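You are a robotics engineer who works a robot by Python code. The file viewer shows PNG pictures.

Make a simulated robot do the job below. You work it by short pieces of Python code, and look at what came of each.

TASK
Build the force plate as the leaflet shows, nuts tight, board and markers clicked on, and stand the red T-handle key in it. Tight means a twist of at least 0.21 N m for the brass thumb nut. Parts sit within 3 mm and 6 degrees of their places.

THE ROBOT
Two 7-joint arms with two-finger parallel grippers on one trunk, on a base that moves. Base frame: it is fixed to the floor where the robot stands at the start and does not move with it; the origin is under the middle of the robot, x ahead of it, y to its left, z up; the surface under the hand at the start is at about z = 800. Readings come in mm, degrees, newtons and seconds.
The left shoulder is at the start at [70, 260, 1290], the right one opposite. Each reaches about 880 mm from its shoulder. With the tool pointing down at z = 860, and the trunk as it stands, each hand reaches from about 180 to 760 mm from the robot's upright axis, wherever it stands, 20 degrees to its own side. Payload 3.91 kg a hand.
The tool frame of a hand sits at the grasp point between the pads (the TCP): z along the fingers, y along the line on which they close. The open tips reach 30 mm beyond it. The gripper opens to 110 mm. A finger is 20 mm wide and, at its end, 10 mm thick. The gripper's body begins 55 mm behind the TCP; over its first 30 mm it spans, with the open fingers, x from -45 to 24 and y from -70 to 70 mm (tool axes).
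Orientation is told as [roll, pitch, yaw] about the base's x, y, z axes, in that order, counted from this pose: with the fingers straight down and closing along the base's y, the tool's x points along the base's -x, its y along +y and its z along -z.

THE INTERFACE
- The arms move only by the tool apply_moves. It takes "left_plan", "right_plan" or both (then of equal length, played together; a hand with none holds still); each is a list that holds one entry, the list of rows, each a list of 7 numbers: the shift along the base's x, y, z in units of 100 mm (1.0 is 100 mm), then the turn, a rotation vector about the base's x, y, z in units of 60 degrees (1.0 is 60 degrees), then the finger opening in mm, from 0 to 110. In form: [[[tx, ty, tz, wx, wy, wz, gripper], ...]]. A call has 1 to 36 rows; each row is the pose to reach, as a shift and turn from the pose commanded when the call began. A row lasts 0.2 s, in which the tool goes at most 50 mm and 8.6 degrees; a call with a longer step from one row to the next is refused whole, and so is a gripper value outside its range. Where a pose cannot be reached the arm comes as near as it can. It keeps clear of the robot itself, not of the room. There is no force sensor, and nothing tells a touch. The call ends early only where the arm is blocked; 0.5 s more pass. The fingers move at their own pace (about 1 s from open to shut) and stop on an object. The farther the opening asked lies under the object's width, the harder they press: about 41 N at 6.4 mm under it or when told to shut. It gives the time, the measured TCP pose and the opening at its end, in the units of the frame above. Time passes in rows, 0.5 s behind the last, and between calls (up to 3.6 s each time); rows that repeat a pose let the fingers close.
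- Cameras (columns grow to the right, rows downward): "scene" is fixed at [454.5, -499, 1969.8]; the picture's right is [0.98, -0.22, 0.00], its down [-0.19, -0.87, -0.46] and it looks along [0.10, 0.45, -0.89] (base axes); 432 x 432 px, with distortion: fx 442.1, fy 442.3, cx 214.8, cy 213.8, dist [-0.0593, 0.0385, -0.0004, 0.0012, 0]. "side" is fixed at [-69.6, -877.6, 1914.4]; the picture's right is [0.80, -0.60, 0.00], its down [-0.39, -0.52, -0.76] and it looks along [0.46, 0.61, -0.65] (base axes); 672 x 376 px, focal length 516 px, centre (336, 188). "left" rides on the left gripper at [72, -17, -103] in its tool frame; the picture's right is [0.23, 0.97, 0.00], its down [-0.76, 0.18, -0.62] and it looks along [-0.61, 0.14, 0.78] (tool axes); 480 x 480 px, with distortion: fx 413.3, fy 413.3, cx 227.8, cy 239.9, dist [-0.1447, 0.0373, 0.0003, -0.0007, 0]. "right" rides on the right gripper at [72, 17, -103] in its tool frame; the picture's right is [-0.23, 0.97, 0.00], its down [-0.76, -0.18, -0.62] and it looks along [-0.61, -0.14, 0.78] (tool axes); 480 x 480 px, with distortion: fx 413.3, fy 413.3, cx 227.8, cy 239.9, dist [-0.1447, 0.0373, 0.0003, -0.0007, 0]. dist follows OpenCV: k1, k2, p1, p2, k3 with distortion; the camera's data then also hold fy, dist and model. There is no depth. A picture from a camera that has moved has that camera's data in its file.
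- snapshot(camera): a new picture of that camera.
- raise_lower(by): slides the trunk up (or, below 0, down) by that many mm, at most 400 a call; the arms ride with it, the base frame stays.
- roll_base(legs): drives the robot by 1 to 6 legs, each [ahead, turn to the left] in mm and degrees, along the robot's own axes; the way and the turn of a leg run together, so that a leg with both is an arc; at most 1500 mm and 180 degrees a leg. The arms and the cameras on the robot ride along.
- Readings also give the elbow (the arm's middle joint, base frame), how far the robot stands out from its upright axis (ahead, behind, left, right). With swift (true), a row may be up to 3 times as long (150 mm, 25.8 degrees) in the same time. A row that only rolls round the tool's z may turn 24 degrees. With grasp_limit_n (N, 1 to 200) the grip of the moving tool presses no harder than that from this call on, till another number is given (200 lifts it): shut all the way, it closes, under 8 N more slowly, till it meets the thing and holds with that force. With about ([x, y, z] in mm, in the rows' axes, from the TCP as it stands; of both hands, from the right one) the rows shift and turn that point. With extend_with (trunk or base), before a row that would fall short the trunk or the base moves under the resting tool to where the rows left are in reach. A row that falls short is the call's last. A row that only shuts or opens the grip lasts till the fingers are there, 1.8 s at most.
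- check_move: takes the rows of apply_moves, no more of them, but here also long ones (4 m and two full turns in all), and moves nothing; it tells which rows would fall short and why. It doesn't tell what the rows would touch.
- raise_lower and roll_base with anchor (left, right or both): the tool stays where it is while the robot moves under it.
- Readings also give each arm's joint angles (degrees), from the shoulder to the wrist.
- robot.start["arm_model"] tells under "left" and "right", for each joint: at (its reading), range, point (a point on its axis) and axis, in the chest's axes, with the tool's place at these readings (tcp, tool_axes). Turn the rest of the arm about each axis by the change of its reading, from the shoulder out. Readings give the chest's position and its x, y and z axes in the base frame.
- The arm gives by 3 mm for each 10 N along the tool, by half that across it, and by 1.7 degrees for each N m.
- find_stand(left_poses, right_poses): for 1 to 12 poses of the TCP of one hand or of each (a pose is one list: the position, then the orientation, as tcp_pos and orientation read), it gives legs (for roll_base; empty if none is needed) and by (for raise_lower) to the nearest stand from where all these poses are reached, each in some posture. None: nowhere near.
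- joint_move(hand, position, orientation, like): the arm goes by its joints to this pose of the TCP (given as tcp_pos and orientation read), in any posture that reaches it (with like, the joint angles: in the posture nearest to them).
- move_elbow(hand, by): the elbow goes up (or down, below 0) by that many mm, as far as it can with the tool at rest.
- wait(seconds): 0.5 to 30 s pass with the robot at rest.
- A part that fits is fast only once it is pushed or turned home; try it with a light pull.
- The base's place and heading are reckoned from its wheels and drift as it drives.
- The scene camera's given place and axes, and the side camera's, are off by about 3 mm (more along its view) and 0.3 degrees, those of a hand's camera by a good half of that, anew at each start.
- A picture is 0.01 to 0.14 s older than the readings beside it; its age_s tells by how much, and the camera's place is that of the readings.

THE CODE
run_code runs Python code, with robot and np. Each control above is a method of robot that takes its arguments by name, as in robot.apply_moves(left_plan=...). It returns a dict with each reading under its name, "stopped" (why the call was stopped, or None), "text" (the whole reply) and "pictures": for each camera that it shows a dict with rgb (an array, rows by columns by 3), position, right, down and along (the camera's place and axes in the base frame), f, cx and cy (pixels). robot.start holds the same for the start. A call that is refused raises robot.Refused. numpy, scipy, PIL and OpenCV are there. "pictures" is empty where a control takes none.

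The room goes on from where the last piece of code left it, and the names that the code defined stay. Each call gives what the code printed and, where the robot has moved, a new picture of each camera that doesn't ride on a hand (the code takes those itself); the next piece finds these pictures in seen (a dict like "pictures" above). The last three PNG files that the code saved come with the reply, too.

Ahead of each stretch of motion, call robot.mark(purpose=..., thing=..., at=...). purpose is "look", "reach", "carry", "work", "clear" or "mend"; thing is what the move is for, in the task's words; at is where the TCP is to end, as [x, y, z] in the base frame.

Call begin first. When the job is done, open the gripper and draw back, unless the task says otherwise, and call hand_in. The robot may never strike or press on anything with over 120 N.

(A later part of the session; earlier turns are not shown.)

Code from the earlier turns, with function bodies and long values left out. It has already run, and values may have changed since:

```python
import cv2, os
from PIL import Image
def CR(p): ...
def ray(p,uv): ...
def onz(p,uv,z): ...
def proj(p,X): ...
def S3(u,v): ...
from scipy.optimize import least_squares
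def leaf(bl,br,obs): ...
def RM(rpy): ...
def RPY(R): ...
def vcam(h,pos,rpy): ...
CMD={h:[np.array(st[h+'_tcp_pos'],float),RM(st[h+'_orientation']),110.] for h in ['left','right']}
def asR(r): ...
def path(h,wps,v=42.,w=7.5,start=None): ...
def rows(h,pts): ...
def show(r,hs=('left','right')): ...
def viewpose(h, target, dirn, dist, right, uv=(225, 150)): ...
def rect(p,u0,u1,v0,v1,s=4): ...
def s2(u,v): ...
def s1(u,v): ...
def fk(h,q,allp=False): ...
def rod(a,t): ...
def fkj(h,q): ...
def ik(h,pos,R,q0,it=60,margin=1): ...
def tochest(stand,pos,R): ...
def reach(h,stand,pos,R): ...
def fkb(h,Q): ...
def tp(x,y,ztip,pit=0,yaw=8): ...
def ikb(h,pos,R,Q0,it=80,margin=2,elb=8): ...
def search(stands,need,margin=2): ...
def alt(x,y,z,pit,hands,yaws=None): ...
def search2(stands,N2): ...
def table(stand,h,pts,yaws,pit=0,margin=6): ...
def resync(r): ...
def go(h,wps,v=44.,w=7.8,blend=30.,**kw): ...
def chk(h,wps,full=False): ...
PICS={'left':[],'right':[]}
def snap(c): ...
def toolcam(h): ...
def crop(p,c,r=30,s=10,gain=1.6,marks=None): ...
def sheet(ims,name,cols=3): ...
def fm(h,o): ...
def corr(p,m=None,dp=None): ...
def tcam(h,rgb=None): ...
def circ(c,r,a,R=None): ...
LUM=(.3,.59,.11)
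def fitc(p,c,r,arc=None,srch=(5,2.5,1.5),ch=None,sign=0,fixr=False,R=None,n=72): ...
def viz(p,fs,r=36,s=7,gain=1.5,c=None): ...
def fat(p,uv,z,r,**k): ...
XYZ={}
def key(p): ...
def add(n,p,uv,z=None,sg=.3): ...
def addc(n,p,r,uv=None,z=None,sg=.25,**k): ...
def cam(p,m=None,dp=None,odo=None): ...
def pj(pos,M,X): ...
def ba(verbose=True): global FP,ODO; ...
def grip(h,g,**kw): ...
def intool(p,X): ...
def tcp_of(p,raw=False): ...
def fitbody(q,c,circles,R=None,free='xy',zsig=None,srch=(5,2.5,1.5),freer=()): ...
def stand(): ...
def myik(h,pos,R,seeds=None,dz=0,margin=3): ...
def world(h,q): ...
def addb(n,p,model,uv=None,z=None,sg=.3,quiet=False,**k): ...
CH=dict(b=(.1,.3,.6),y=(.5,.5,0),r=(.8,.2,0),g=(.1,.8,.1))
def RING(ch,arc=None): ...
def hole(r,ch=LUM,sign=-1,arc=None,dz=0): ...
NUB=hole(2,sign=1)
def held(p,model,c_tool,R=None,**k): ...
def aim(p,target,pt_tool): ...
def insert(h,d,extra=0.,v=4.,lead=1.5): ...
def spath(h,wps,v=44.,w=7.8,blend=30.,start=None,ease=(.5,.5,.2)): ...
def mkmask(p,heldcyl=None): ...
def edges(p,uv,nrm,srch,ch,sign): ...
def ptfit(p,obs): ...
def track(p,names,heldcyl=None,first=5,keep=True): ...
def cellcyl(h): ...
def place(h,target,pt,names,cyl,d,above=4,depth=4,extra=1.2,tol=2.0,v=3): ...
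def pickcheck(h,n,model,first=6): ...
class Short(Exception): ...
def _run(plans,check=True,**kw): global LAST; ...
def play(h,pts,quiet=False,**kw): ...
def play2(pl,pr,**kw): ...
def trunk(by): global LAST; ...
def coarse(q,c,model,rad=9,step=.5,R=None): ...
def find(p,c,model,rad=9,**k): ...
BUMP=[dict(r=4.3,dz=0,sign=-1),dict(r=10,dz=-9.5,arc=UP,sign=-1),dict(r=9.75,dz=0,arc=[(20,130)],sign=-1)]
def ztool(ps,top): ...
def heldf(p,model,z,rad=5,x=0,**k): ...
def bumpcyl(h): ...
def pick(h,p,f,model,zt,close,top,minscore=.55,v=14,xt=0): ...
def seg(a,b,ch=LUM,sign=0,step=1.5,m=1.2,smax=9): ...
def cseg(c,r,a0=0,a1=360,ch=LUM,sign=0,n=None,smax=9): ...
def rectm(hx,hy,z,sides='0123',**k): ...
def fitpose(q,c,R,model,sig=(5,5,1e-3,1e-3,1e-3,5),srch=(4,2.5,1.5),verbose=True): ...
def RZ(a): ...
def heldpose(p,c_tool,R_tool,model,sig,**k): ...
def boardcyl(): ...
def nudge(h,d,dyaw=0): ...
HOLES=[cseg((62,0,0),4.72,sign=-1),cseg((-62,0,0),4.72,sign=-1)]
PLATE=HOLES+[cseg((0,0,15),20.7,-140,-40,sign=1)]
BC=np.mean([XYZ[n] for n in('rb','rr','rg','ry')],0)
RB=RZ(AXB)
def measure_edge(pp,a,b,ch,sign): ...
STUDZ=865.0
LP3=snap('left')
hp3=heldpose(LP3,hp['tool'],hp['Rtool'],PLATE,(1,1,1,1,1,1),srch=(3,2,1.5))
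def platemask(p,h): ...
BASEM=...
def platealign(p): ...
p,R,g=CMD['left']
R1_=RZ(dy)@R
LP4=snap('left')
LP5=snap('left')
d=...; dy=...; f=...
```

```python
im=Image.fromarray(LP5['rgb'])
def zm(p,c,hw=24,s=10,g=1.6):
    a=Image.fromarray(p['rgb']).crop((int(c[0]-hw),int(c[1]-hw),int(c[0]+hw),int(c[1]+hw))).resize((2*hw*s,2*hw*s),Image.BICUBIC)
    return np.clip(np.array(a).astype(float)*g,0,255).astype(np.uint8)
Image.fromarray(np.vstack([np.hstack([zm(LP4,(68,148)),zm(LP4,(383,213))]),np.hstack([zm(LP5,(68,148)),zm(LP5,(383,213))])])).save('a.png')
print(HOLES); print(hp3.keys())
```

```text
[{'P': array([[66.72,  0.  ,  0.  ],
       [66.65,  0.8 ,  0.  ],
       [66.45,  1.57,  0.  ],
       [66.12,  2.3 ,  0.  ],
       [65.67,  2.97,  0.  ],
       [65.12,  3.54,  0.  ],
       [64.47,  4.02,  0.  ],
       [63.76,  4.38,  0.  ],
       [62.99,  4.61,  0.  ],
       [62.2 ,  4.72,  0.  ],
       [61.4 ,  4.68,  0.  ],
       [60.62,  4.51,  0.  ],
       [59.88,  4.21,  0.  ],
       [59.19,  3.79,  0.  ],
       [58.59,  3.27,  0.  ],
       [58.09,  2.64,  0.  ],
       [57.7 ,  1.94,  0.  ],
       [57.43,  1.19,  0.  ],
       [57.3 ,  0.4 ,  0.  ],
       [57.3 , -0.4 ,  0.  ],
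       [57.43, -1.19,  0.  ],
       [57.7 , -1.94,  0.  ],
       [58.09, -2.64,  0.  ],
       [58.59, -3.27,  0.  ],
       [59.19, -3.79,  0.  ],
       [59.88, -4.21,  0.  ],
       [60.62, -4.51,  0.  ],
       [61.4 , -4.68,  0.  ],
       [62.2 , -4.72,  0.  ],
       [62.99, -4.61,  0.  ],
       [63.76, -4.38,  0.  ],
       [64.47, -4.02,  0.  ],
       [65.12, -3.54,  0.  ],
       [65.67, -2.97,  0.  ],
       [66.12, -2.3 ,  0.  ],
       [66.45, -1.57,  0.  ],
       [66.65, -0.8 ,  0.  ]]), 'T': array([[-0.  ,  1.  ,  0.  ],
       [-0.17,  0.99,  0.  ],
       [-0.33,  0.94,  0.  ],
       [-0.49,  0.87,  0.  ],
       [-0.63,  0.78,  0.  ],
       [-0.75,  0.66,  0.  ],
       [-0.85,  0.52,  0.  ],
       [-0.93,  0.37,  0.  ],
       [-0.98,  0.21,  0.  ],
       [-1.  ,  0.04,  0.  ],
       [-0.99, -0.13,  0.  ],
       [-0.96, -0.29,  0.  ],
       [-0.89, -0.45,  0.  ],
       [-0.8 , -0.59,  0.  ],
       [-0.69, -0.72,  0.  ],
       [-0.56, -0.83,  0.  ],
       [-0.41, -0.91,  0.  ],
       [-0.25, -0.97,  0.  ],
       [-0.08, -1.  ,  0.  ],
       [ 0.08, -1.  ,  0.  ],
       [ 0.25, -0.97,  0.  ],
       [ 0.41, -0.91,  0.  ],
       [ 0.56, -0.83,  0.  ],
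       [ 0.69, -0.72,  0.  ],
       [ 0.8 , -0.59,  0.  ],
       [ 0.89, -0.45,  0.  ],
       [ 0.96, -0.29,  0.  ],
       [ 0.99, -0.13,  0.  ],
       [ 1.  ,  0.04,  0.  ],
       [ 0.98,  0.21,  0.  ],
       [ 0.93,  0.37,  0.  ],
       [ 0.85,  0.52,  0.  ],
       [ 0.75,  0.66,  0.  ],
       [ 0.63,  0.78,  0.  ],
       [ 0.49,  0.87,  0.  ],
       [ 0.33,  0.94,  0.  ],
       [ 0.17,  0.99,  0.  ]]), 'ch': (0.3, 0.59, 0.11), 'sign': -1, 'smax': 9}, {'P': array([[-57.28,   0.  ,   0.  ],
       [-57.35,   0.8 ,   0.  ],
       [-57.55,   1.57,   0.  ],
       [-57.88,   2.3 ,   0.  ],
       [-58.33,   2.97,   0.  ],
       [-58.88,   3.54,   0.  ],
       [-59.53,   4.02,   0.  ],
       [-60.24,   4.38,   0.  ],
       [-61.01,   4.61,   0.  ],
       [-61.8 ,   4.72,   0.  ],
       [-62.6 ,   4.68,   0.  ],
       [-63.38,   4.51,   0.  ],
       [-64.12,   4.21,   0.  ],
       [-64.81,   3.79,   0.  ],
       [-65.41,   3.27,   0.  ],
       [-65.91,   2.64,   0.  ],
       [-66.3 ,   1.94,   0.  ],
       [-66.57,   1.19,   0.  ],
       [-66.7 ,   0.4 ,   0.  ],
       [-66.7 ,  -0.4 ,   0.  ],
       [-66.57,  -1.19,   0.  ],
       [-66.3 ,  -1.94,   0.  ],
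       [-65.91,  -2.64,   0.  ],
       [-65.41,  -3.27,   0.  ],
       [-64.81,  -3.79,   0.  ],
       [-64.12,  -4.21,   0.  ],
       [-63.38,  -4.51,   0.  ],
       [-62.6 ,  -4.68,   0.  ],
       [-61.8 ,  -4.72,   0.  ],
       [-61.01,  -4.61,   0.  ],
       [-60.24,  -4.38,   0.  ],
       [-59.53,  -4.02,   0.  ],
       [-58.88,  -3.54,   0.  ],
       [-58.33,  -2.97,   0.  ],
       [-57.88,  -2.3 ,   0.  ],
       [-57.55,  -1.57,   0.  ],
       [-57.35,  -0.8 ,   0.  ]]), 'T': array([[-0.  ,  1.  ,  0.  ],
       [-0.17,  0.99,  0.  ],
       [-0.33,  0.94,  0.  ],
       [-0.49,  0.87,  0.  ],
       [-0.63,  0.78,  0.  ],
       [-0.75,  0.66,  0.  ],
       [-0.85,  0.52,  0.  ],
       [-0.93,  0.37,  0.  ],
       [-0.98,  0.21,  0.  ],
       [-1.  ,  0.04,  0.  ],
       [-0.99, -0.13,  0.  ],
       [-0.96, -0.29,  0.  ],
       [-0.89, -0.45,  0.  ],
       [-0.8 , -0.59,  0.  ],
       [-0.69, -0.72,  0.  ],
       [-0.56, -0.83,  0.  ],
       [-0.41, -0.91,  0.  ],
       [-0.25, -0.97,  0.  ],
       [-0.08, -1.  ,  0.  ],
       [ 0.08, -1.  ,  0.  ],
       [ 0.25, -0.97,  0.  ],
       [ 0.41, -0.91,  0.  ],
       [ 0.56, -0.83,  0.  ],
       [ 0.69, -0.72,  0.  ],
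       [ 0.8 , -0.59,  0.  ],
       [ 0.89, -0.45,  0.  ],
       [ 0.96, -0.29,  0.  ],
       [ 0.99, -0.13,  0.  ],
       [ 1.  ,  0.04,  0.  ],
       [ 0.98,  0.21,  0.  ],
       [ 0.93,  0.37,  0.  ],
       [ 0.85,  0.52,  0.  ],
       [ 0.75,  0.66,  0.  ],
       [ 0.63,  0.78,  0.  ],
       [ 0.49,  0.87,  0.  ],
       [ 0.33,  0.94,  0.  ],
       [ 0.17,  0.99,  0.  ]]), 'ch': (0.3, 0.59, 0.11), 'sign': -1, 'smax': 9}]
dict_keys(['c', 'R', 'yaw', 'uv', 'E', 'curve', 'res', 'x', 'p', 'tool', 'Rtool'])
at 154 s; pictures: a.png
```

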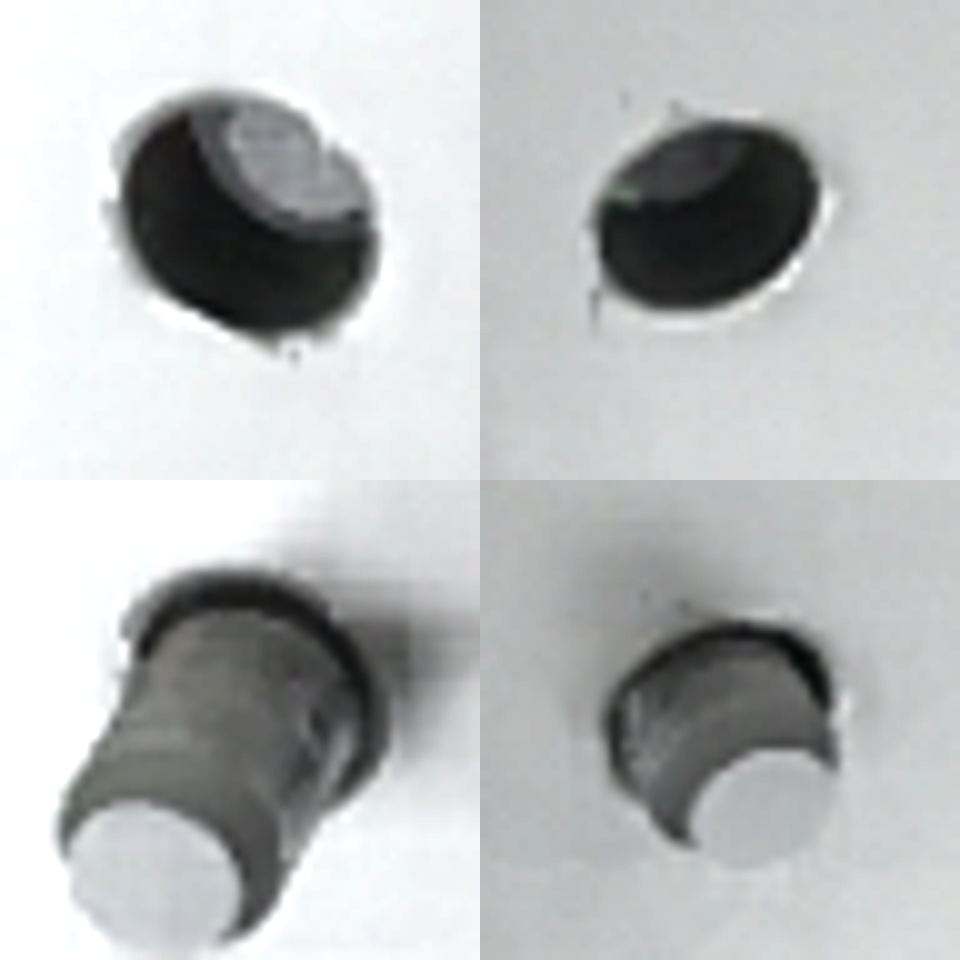

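```python
sR=np.array([496.74,-172.79,853]);sL=np.array([479.98,-50.11,853])
ims=[]
for h in ['left','right']:
    for p in PICS[h]:
        try: q=cam(p)
        except: continue
        for s in (sR,):
            d=np.linalg.norm(s-q['position'])
            if CR(q)[:,2]@(s-q['position'])<30: continue
            uv=proj(q,s)
            if d<190 and uv.min()>40 and uv.max()<440 and ray(q,(228,240))@(s-q['position'])/d>.8:
                ims.append((d,h,p['id'],crop(p,uv,50,4,1.8,marks=[(proj(q,np.array([s+[0,0,k] for k in (-16,-8,0,12)])),(255,0,0))])))
print([(round(a),b,c) for a,b,c,_ in ims])
ims=[x for x in ims]
sel=ims[::max(1,len(ims)//9)][:9]
sheet([x[3] for x in sel],'a.png',3)
sd=seen['side'];print(sd.keys())
Image.fromarray(crop(sd,(335,270),45,10,1.6)).save('b.png')
```

```text
[(150, 'left', 19), (131, 'left', 20), (125, 'left', 21), (171, 'left', 25), (145, 'left', 26), (135, 'left', 27), (181, 'left', 45), (160, 'right', 5), (142, 'right', 6), (135, 'right', 7), (183, 'right', 13), (156, 'right', 14), (145, 'right', 15)]
dict_keys(['position', 'right', 'down', 'along', 'f', 'cx', 'cy', 'age_s', 'rgb'])
at 154 s; pictures: a.png, b.png
```

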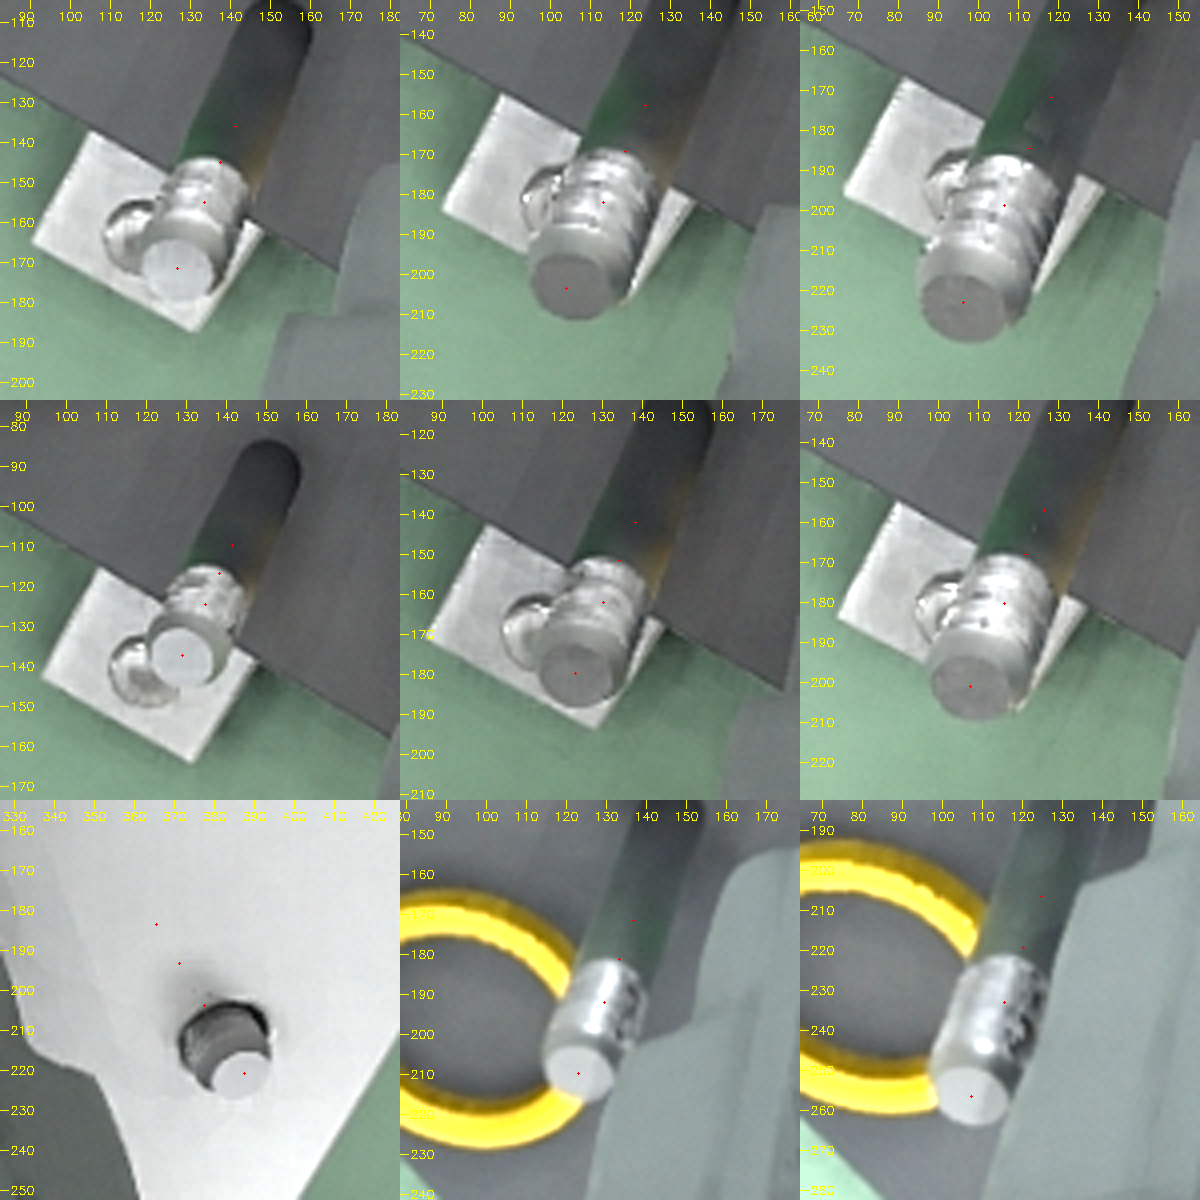

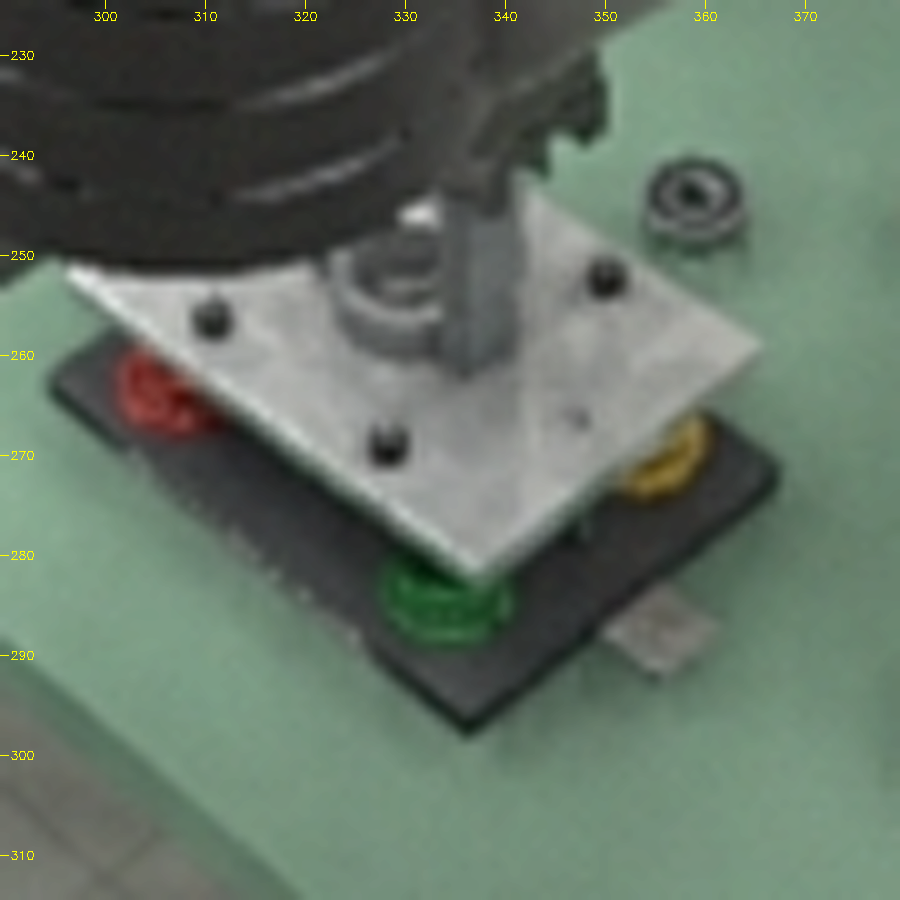

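```python
robot.mark(purpose="mend",thing="top plate",at=[489,-111,893])
c=CMD['left'][0].copy()
r=go('left',[(np.array([c[0]-1.6,c[1],895.5]),None,None,8)])
LP6=snap('left')
d,dy,f=platealign(LP6)
Image.fromarray(np.vstack([np.hstack([zm(LP6,(68,148)),zm(LP6,(383,213))]),np.hstack([zm(LP5,(68,148)),zm(LP5,(383,213))])])).save('a.png')
```

```text
left pos [488.6, -112.0, 894.2] ori [0.1, 0.1, -171.5] open 41.5 err [-0.63 -0.62 -1.3 ] q [79.7, -12.0, -117.9, 104.9, -67.5, -16.3, 29.6]
t 155.0 stopped None chest [170.2, -108.8, 1332.9]
pose [ 488.01 -110.95  816.24] yaw 97.84 x [ 0.59  0.39 -0.    0.   -0.    0.  ] res [-0.01, -0.04]
pose [ 488.11 -111.03  816.16] yaw 97.84 x [-0.1  -0.09 -0.08  0.   -0.    0.  ] res [-0.27, -0.12, 0.68]
in tool [-0.51  0.37 31.55] rot [  0.58   0.3  -90.37]
to go (underside to stud tops) [0.06 0.79 8.1 ] dyaw -0.13066498827943462 tilt [0.04 0.69]
at 155 s; pictures: scene, side, a.png
```

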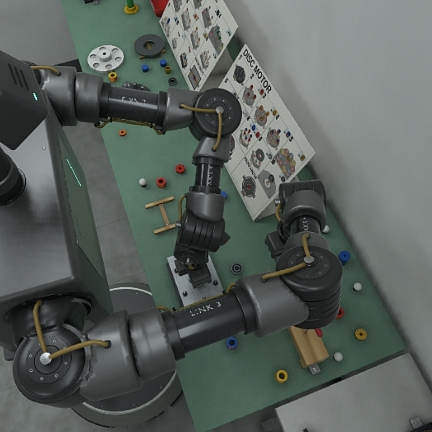

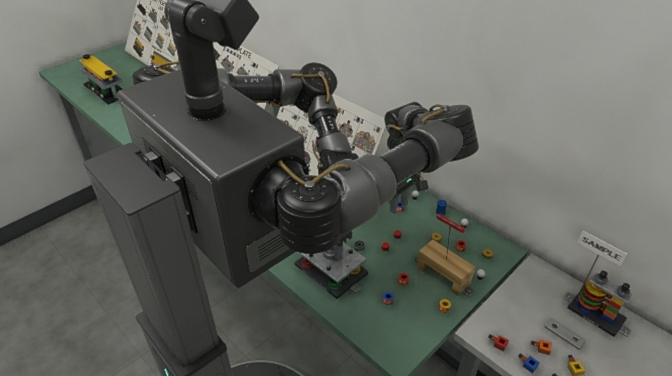

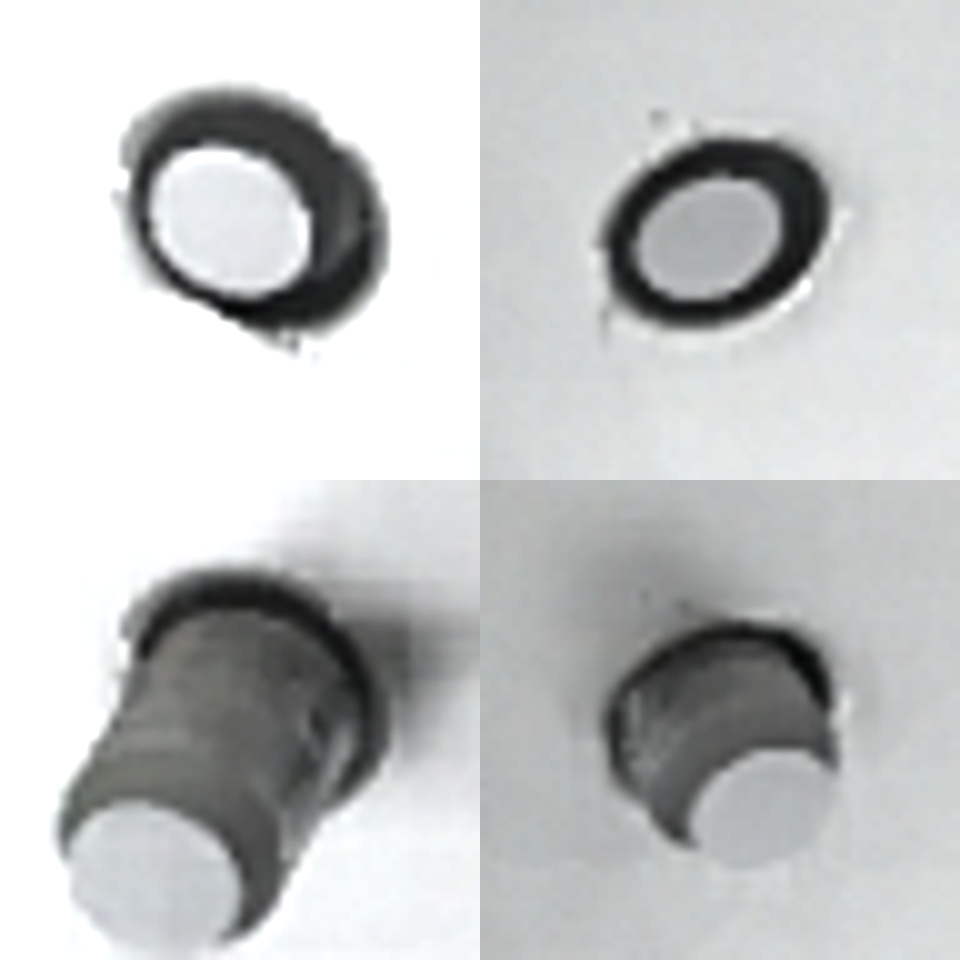

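```python
robot.mark(purpose="carry",thing="top plate",at=[488.5,-111,875])
c=CMD['left'][0].copy()
r=insert('left',[0,0.7,-10],0,v=3,lead=1.5)
if abs(r['left_orientation'][0])<0.8 and r['left_tcp_pos'][2]<885.5:
    r=go('left',[(np.array([*CMD['left'][0][:2],875.3]),None,None,4)])
LP7=snap('left')
d,dy,f=platealign(LP7)
Image.fromarray(LP7['rgb']).resize((960,960),Image.LANCZOS).save('a.png')
```

```text
left pos [488.1, -110.0, 890.4] ori [-0.2, 0.3, -171.5] open 41.5 err [-1.13  0.68  4.9 ] q [79.1, -12.2, -118.4, 104.3, -67.4, -16.7, 29.2]
t 156.1 stopped None chest [169.6, -109.3, 1333.9]
pose [ 488.24 -111.29  816.24] yaw 97.84 x [ 0.22  0.21 -0.    0.   -0.    0.01] res [-0.04, -0.02]
pose [ 488.31 -111.25  816.2 ] yaw 97.85 x [ 0.02 -0.08 -0.04  0.    0.    0.01] res [-0.25, 0.08, 0.65]
in tool [-0.39  0.37 31.34] rot [  0.06   0.17 -90.45]
to go (underside to stud tops) [ 0.65 -0.93 10.81] dyaw -0.06066601938582039 tilt [-0.4   0.07]
at 156 s; pictures: scene, side, a.png
```

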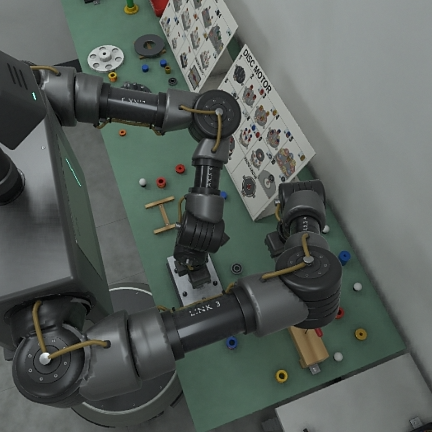

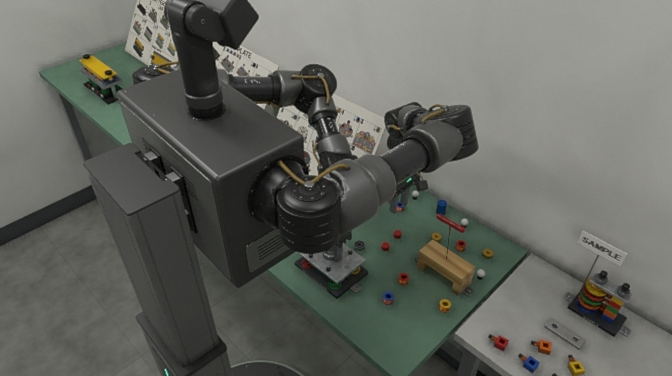

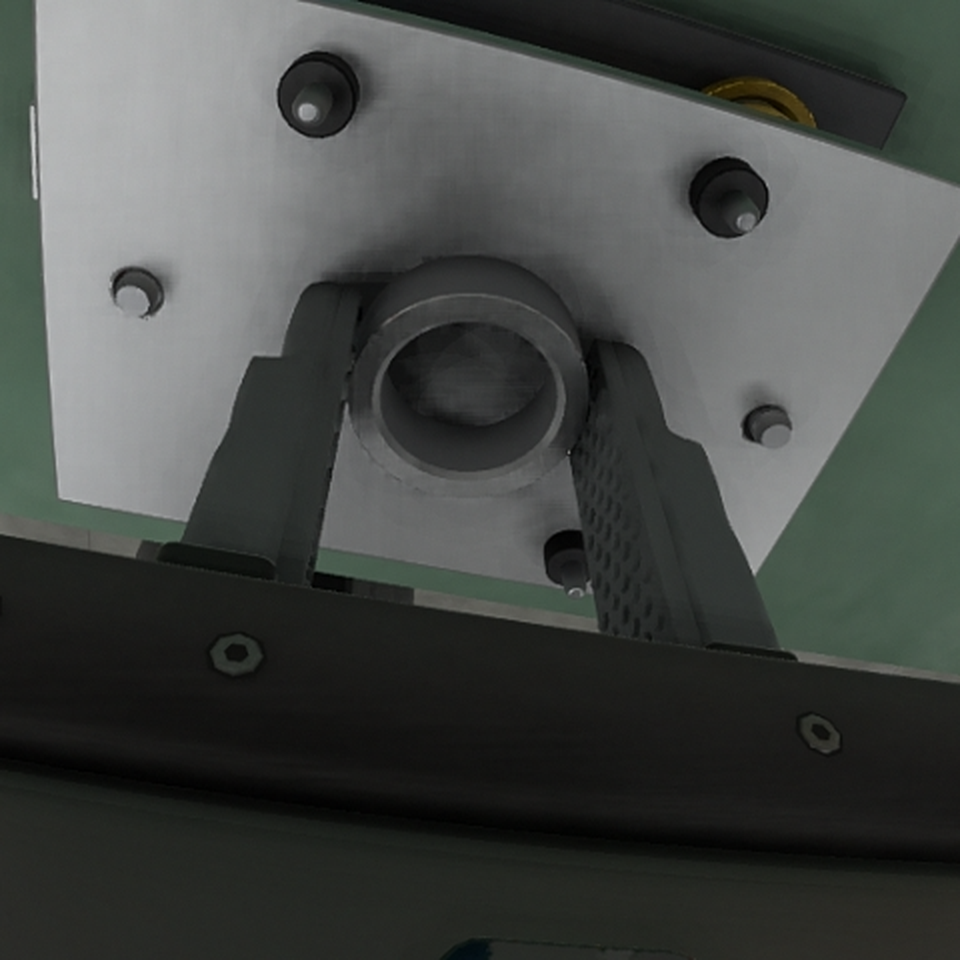

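```python
robot.mark(purpose="mend",thing="top plate",at=[488.7,-111,884])
p,R,g=CMD['left'];R2=RZ(-0.08)@R
r=play('left',[(np.array([489.5,-111.0,889.]),R2,g),(np.array([490.1,-111.8,890.]),R2,g),(np.array([490.15,-111.9,889.]),R2,g),(np.array([490.1,-111.8,887.]),R2,g)])
LP8=snap('left')
d,dy,f=platealign(LP8)
```

```text
left pos [488.2, -110.0, 890.3] ori [-0.1, 0.2, -171.4] open 41.5 err [-1.9  1.8  3.3] q [79.1, -12.0, -118.3, 104.4, -67.3, -16.6, 29.0]
t 157.0 stopped None chest [169.8, -109.4, 1333.6]
pose [ 487.49 -110.8   816.24] yaw 97.84 x [ 0.8   0.88 -0.    0.   -0.    0.01] res [-0.01, -0.03]
pose [ 487.59 -110.82  816.18] yaw 97.85 x [-0.03 -0.1  -0.07  0.   -0.    0.01] res [-0.3, -0.0, 0.64]
in tool [-0.37  0.34 31.22] rot [ -0.02   0.06 -90.45]
to go (underside to stud tops) [ 0.52 -0.41 11.33] dyaw -0.0011626639738580025 tilt [-0.04  0.04]
at 157 s; pictures: scene, side
```

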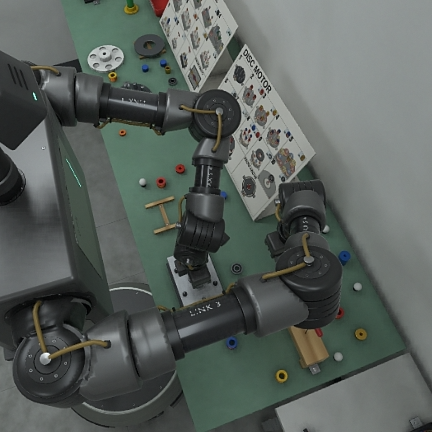

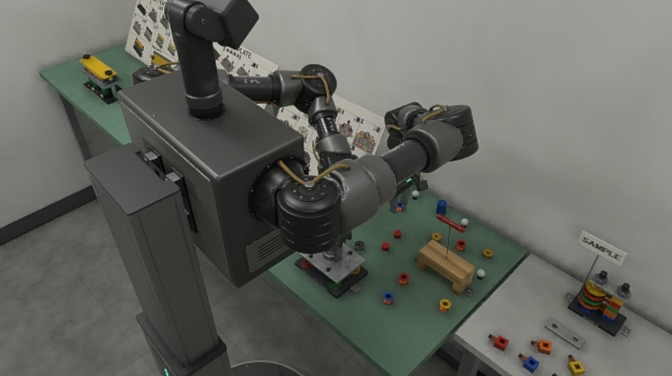

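```python
Image.fromarray(np.vstack([np.hstack([zm(p,(68,148),18,12,1.2),zm(p,(383,213),18,12,1.4)]) for p in (LP6,LP7,LP8)])).save('a.png')
```

```text
at 157 s; pictures: a.png
```

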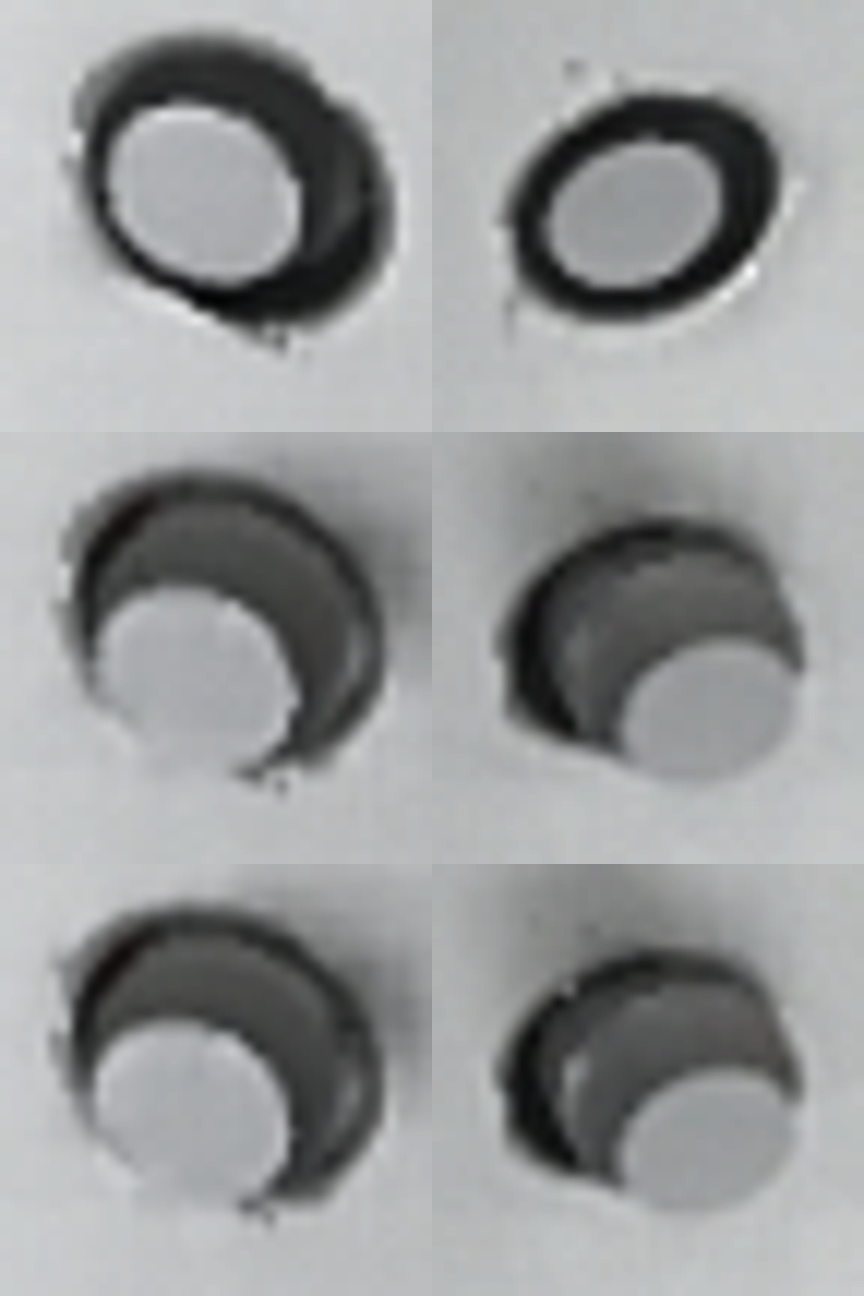

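```python
def relstud(p,guess):
    q=cam(p);q['mask']=platemask(p,hp3) if False else None
    q.pop('mask')
    h=heldpose(p,hp3['tool'],hp3['Rtool'],PLATE,(1,1,.5,.5,.5,1),srch=(2,1.5),verbose=False)
    Rp=h['R'];out=[];uvs=[]
    for sgn,g in zip((1,-1),guess):
        hc=h['c']+Rp@np.array([62*sgn,0,0])
        X=onz(q,g,865.)
        f=fitc(q,X,2.85,srch=(2.5,1.5),sign=1,ch=LUM,fixr=False)
        uvs.append(f['uv']);out.append(f);f['hc']=hc
    # solve for plate-frame offset (dx,dy,h,dyaw)
    def res(x):
        r=[]
        for sgn,uv in zip((1,-1),uvs):
            P=h['c']+Rp@np.array([61.95*sgn+x[0],x[1]+sgn*62*np.radians(x[3]),x[2]])
            r+=list(proj(q,P)-uv)
        return r
    s=least_squares(res,[0,0,4,0]);print('stud offset in plate axes',s.x,'world',Rp@np.r_[s.x[:2],0],'res',s.fun,[round(f['r'],2) for f in out],'plate z',h['c'][2])
    for f in out:
        print('   at z865:',f['c']-f['hc'])
    return out
o6=relstud(LP6,[(50+205/12,130+192/12),(365+(635-432)/12,195+215/12)])
o7=relstud(LP7,[(50+195/12,130+(678-432)/12),(365+(708-432)/12,195+(708-432)/12)])
o8=relstud(LP8,[(50+192/12,130+(1110-864)/12),(365+(708-432)/12,195+(1140-864)/12)])
sheet([viz(p,f,18,12,1.3) for p,o in ((LP6,o6),(LP7,o7),(LP8,o8)) for f in o],'a.png',2)
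```

```text
in tool [-0.51  0.37 31.55] rot [  0.58   0.3  -90.37]
stud offset in plate axes [ 0.71 -0.14  1.02  0.1 ] world [ 0.04  0.72 -0.01] res [-0.  0.  0.  0.] [np.float64(2.93), np.float64(2.98)] plate z 862.8215797159817
   at z865: [1.06 0.23 2.91]
   at z865: [0.34 1.09 1.44]
in tool [-0.39  0.37 31.34] rot [  0.06   0.17 -90.45]
stud offset in plate axes [-0.57 -0.67  5.13 -0.07] world [ 0.74 -0.47  0.01] res [ 0. -0. -0. -0.] [np.float64(2.92), np.float64(2.86)] plate z 860.1484808296958
   at z865: [ 0.69 -0.47  4.99]
   at z865: [ 0.42 -0.73  4.71]
in tool [-0.37  0.34 31.22] rot [ -0.02   0.06 -90.45]
stud offset in plate axes [-0.52 -0.67  5.09 -0.06] world [ 0.74 -0.42  0.  ] res [-0. -0.  0. -0.] [np.float64(2.91), np.float64(2.86)] plate z 859.607202718562
   at z865: [ 1.01 -0.54  5.44]
   at z865: [ 0.79 -0.19  5.35]
at 157 s; pictures: a.png
```

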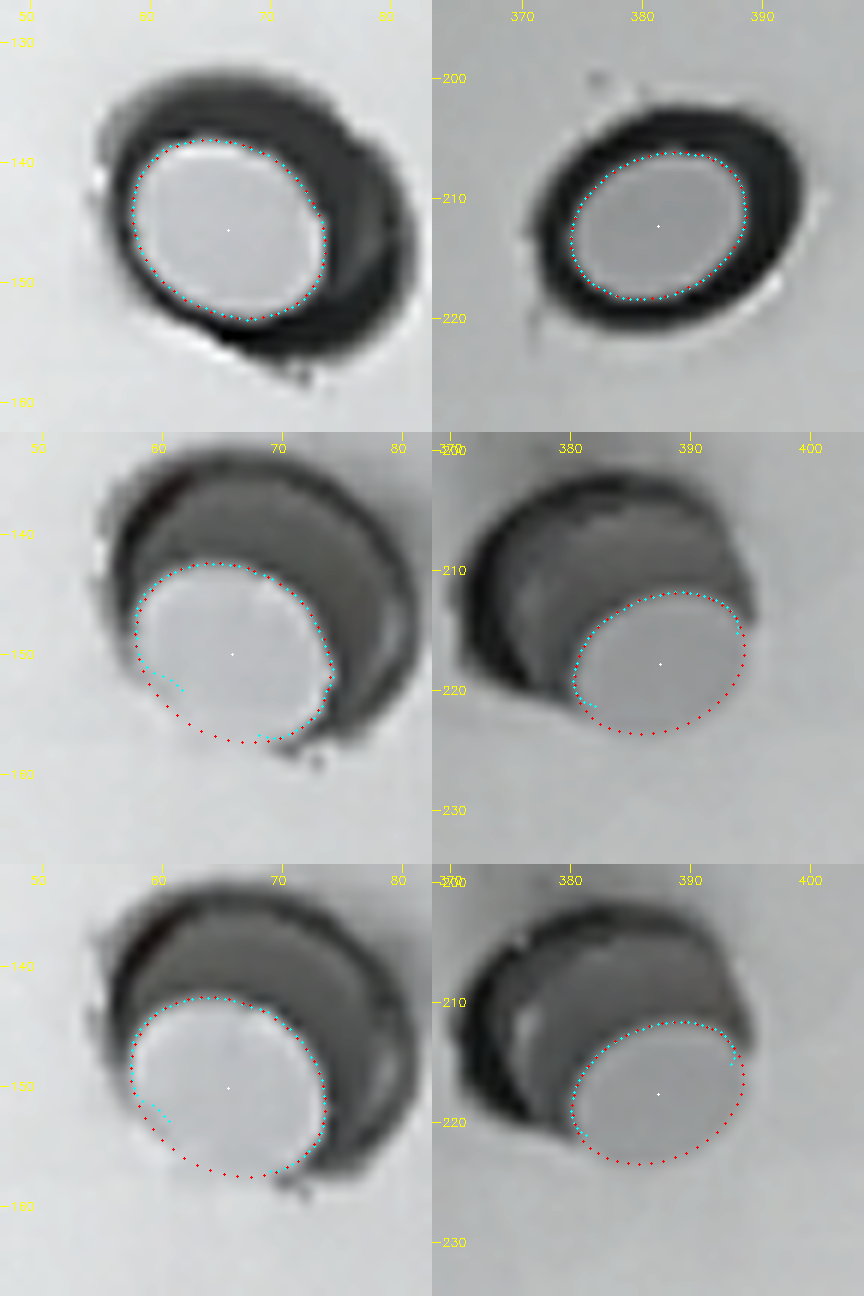

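```python
p,R,g=CMD['left']
u=np.array([0.74,-0.44,0])/0.86
pts=[(np.array([p[0],p[1],888.5])+u*k,R,g) for k in (0.6,1.2,1.8,2.2)]
r=play('left',pts)
LP9=snap('left')
d,dy,f=platealign(LP9)
Image.fromarray(np.vstack([np.hstack([zm(p,(68,148),18,12,1.2),zm(p,(383,213),18,12,1.4)]) for p in (LP8,LP9)])).save('a.png')
```

```text
left pos [490.3, -111.6, 887.3] ori [-0.1, -0.2, -171.8] open 41.5 err [-1.69  1.33 -1.2 ] q [78.8, -12.0, -118.5, 103.6, -67.0, -16.5, 28.2]
t 158.0 stopped None chest [170.2, -110.1, 1333.1]
pose [ 487.64 -111.72  816.24] yaw 97.84 x [-0.13  0.86  0.   -0.   -0.    0.01] res [0.01, 0.03]
pose [ 487.7  -111.75  816.19] yaw 97.85 x [-0.04 -0.06 -0.05  0.   -0.    0.01] res [-0.19, 0.02, 0.84]
in tool [-0.48  0.28 31.23] rot [ -0.02  -0.25 -90.58]
to go (underside to stud tops) [-0.62  0.14 14.43] dyaw 0.17695136884282192 tilt [ 0.27 -0.09]
at 158 s; pictures: scene, side, a.png
```

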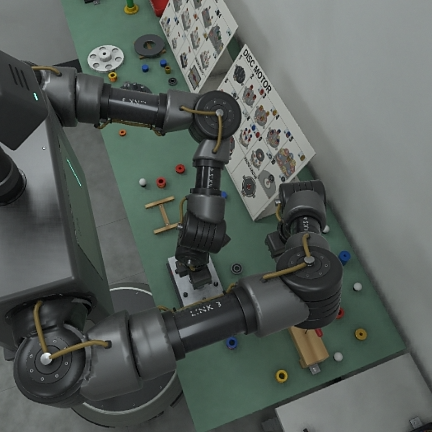

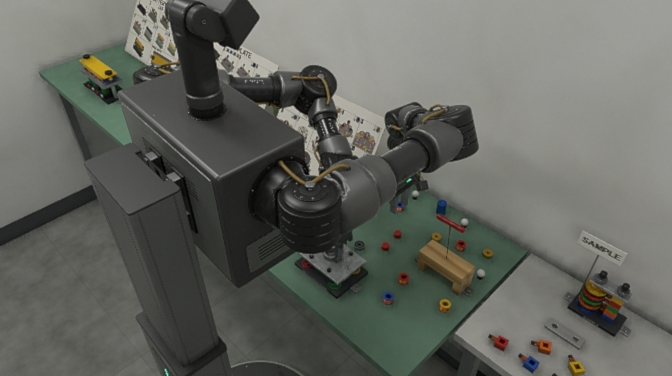

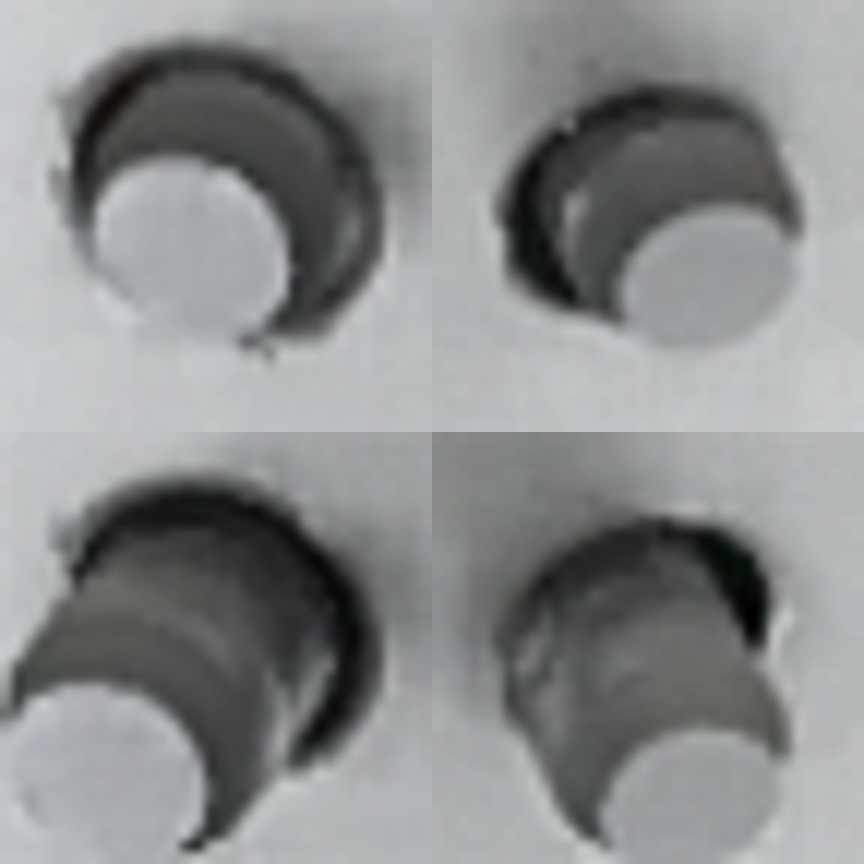

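```python
robot.mark(purpose="carry",thing="top plate",at=[489,-111,874])
r=insert('left',[-1.2,0.7,-14.2],0.5,v=4,lead=2.5)
LP10=snap('left')
d,dy,f=platealign(LP10)
Image.fromarray(LP10['rgb']).resize((960,960),Image.LANCZOS).save('a.png')
```

```text
left pos [489.9, -111.2, 876.4] ori [0.1, 0.1, -171.6] open 41.5 err [-0.89  1.03  2.6 ] q [77.4, -11.9, -119.5, 102.1, -66.1, -17.6, 26.8]
t 159.3 stopped None chest [169.3, -110.0, 1333.9]
pose [ 487.76 -109.89  816.24] yaw 97.85 x [ 1.67  0.49 -0.    0.   -0.    0.01] res [-0.01, -0.03]
pose [ 487.8  -109.96  816.18] yaw 97.86 x [-0.07 -0.03 -0.06  0.   -0.    0.02] res [-0.12, -0.07, 1.37]
in tool [-0.45  0.29 31.13] rot [ -0.01  -0.23 -90.56]
to go (underside to stud tops) [-0.53  0.19 26.42] dyaw 0.0751072432764488 tilt [ 0.   -0.02]
at 159 s; pictures: scene, side, a.png
```

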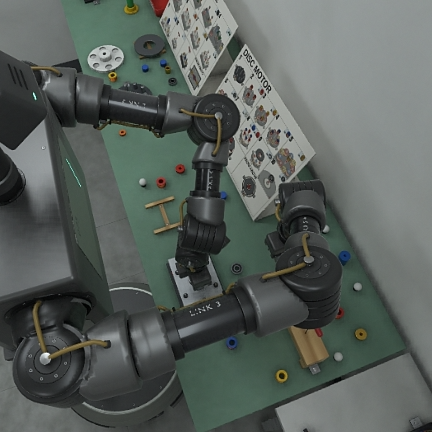

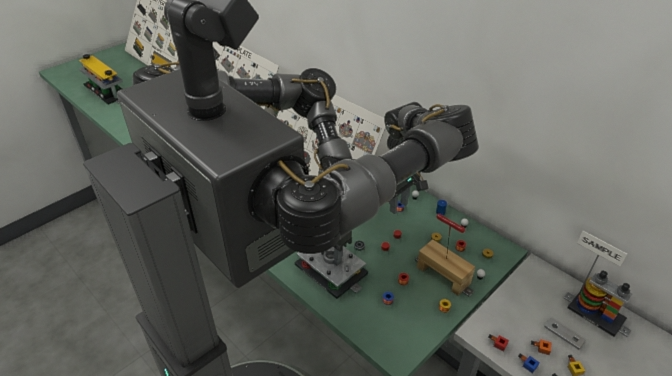

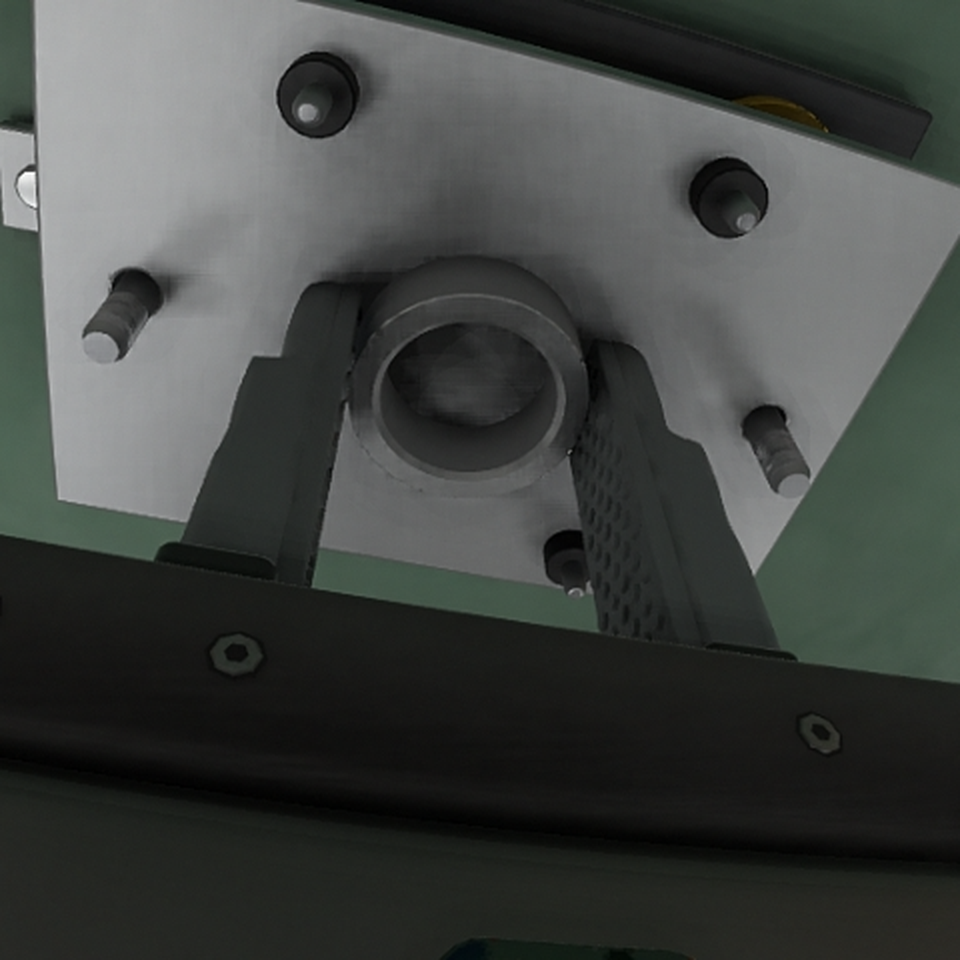

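```python
o10=relstud(LP10,[(50,173.5),(396.5,242.5)])
print(BUMP,NUB)
print({k:np.round(v,1) for k,v in XYZ.items()})
print([ (p['id'],np.round(p['tcp']),) for p in PICS['left'][-16:]])
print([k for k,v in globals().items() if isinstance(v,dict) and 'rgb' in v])
```

```text
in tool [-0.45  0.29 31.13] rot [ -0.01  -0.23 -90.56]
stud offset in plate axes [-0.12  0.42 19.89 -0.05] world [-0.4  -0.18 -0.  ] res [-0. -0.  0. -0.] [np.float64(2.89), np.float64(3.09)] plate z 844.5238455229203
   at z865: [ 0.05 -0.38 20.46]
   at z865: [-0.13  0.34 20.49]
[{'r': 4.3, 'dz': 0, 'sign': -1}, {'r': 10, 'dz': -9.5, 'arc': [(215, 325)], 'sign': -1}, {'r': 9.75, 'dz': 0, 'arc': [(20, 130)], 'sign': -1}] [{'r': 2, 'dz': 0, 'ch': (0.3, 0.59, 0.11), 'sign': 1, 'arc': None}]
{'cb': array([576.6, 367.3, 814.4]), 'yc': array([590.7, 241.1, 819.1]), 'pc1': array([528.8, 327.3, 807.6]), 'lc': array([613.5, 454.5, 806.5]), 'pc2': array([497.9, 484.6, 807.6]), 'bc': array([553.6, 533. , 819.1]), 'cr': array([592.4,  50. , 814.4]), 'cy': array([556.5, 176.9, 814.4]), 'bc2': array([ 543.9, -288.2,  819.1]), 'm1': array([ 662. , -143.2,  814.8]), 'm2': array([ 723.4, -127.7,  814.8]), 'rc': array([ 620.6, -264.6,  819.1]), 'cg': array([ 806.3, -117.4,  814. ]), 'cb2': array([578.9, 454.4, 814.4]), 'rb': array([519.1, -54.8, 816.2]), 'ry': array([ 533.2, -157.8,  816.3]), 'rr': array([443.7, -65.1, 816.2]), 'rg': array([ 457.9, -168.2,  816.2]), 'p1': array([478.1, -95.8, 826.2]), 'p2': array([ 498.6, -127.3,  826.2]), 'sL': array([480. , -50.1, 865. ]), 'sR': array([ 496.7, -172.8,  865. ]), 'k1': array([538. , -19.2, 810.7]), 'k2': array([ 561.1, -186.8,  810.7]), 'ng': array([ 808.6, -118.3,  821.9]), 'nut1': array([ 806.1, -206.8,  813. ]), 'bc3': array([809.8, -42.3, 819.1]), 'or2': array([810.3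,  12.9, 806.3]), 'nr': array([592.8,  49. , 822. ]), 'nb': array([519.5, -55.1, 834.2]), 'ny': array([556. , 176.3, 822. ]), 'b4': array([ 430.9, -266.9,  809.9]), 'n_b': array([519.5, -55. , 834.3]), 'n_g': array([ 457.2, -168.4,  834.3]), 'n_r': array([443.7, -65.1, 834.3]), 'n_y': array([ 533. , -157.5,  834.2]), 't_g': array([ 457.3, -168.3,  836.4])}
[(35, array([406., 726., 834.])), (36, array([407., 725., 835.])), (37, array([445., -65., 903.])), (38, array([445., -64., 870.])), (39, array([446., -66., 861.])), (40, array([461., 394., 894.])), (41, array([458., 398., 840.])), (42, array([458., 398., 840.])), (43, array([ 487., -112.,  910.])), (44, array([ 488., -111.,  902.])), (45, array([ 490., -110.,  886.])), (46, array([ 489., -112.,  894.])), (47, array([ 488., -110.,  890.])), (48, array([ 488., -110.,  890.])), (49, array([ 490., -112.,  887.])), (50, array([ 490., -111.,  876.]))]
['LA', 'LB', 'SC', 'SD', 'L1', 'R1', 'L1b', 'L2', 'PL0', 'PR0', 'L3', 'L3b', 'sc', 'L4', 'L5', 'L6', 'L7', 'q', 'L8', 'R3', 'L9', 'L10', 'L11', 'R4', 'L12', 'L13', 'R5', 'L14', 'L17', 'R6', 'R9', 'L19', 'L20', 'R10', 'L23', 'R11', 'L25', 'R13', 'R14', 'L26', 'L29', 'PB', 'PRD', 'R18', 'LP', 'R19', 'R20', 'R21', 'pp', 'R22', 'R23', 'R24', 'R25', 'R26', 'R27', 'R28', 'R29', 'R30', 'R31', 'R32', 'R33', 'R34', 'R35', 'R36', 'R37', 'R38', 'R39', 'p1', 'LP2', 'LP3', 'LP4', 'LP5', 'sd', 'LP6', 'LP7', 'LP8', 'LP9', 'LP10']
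at 159 s; pictures: none, as the robot has not moved
```

```python
pts={'or1':(354,446,806),'or2':(811,12.3,806),'nut1':(807.7,-207.7,810),'nut2':(878,-340,810),'mk1':(392,243,820),'mk2':(885,-32,820),'mk3':(911,-218,820),'mk4':(797,-382,820),'sock':(900,-133,830)}
best={}
for n,X in pts.items():
    X=np.array(X,float);L=[]
    for h in PICS:
        for p in PICS[h]:
            q=cam(p);d=np.linalg.norm(X-q['position']);v=(X-q['position'])/d
            if v@q['along']<.75: continue
            uv=proj(q,X)
            if uv.min()<12 or uv.max()>468: continue
            L.append((round(d),h[0],p['id'],p,uv))
    L.sort(key=lambda x:x[0]);best[n]=L;print(n,[(a,b,c) for a,b,c,_,_ in L[:10]])
def lab(im,t):
    im=im.copy();cv2.putText(im,t,(5,im.shape[0]-8),0,.6,(255,255,255),2);return im
sheet([lab(crop(x[3],x[4],30,4,1.6),f'{n} {x[1]}{x[2]}') for n in ['or1','or2','nut1','mk1'] for x in (best[n]+best[n])[:5]],'a.png',5)
sheet([lab(crop(x[3],x[4],30,4,1.6),f'{n} {x[1]}{x[2]}') for n in ['nut2','mk2','mk3','mk4','sock'] for x in (best[n]*5)[:5]],'b.png',5)
```

```text
or1 [(223, 'l', 41), (223, 'l', 42), (262, 'l', 40)]
or2 [(243, 'r', 16), (330, 'l', 11), (330, 'l', 12), (346, 'l', 10), (414, 'l', 7), (414, 'l', 31), (417, 'l', 16), (444, 'r', 1), (644, 'r', 0)]
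nut1 [(225, 'r', 2), (375, 'l', 21), (377, 'l', 20), (380, 'l', 27), (387, 'l', 26), (389, 'l', 19), (397, 'l', 25), (416, 'r', 1), (436, 'l', 10), (437, 'l', 32)]
nut2 [(486, 'r', 1), (504, 'l', 25), (672, 'r', 0)]
mk1 [(188, 'l', 23), (196, 'l', 24), (218, 'l', 22), (264, 'l', 41), (264, 'l', 42), (294, 'l', 40), (468, 'r', 37), (471, 'r', 19), (517, 'r', 13)]
mk2 [(211, 'r', 3), (211, 'r', 4), (254, 'r', 2), (413, 'l', 10), (453, 'r', 1), (460, 'l', 33), (462, 'l', 32), (473, 'l', 31), (474, 'l', 7), (664, 'r', 0)]
mk3 [(236, 'r', 3), (237, 'r', 4), (276, 'r', 2), (460, 'r', 1), (484, 'l', 25), (666, 'r', 0)]
mk4 [(463, 'l', 25), (535, 'l', 31), (631, 'r', 0)]
sock [(199, 'r', 3), (200, 'r', 4), (243, 'r', 2), (440, 'r', 1), (496, 'l', 31), (651, 'r', 0)]
at 159 s; pictures: a.png, b.png
```

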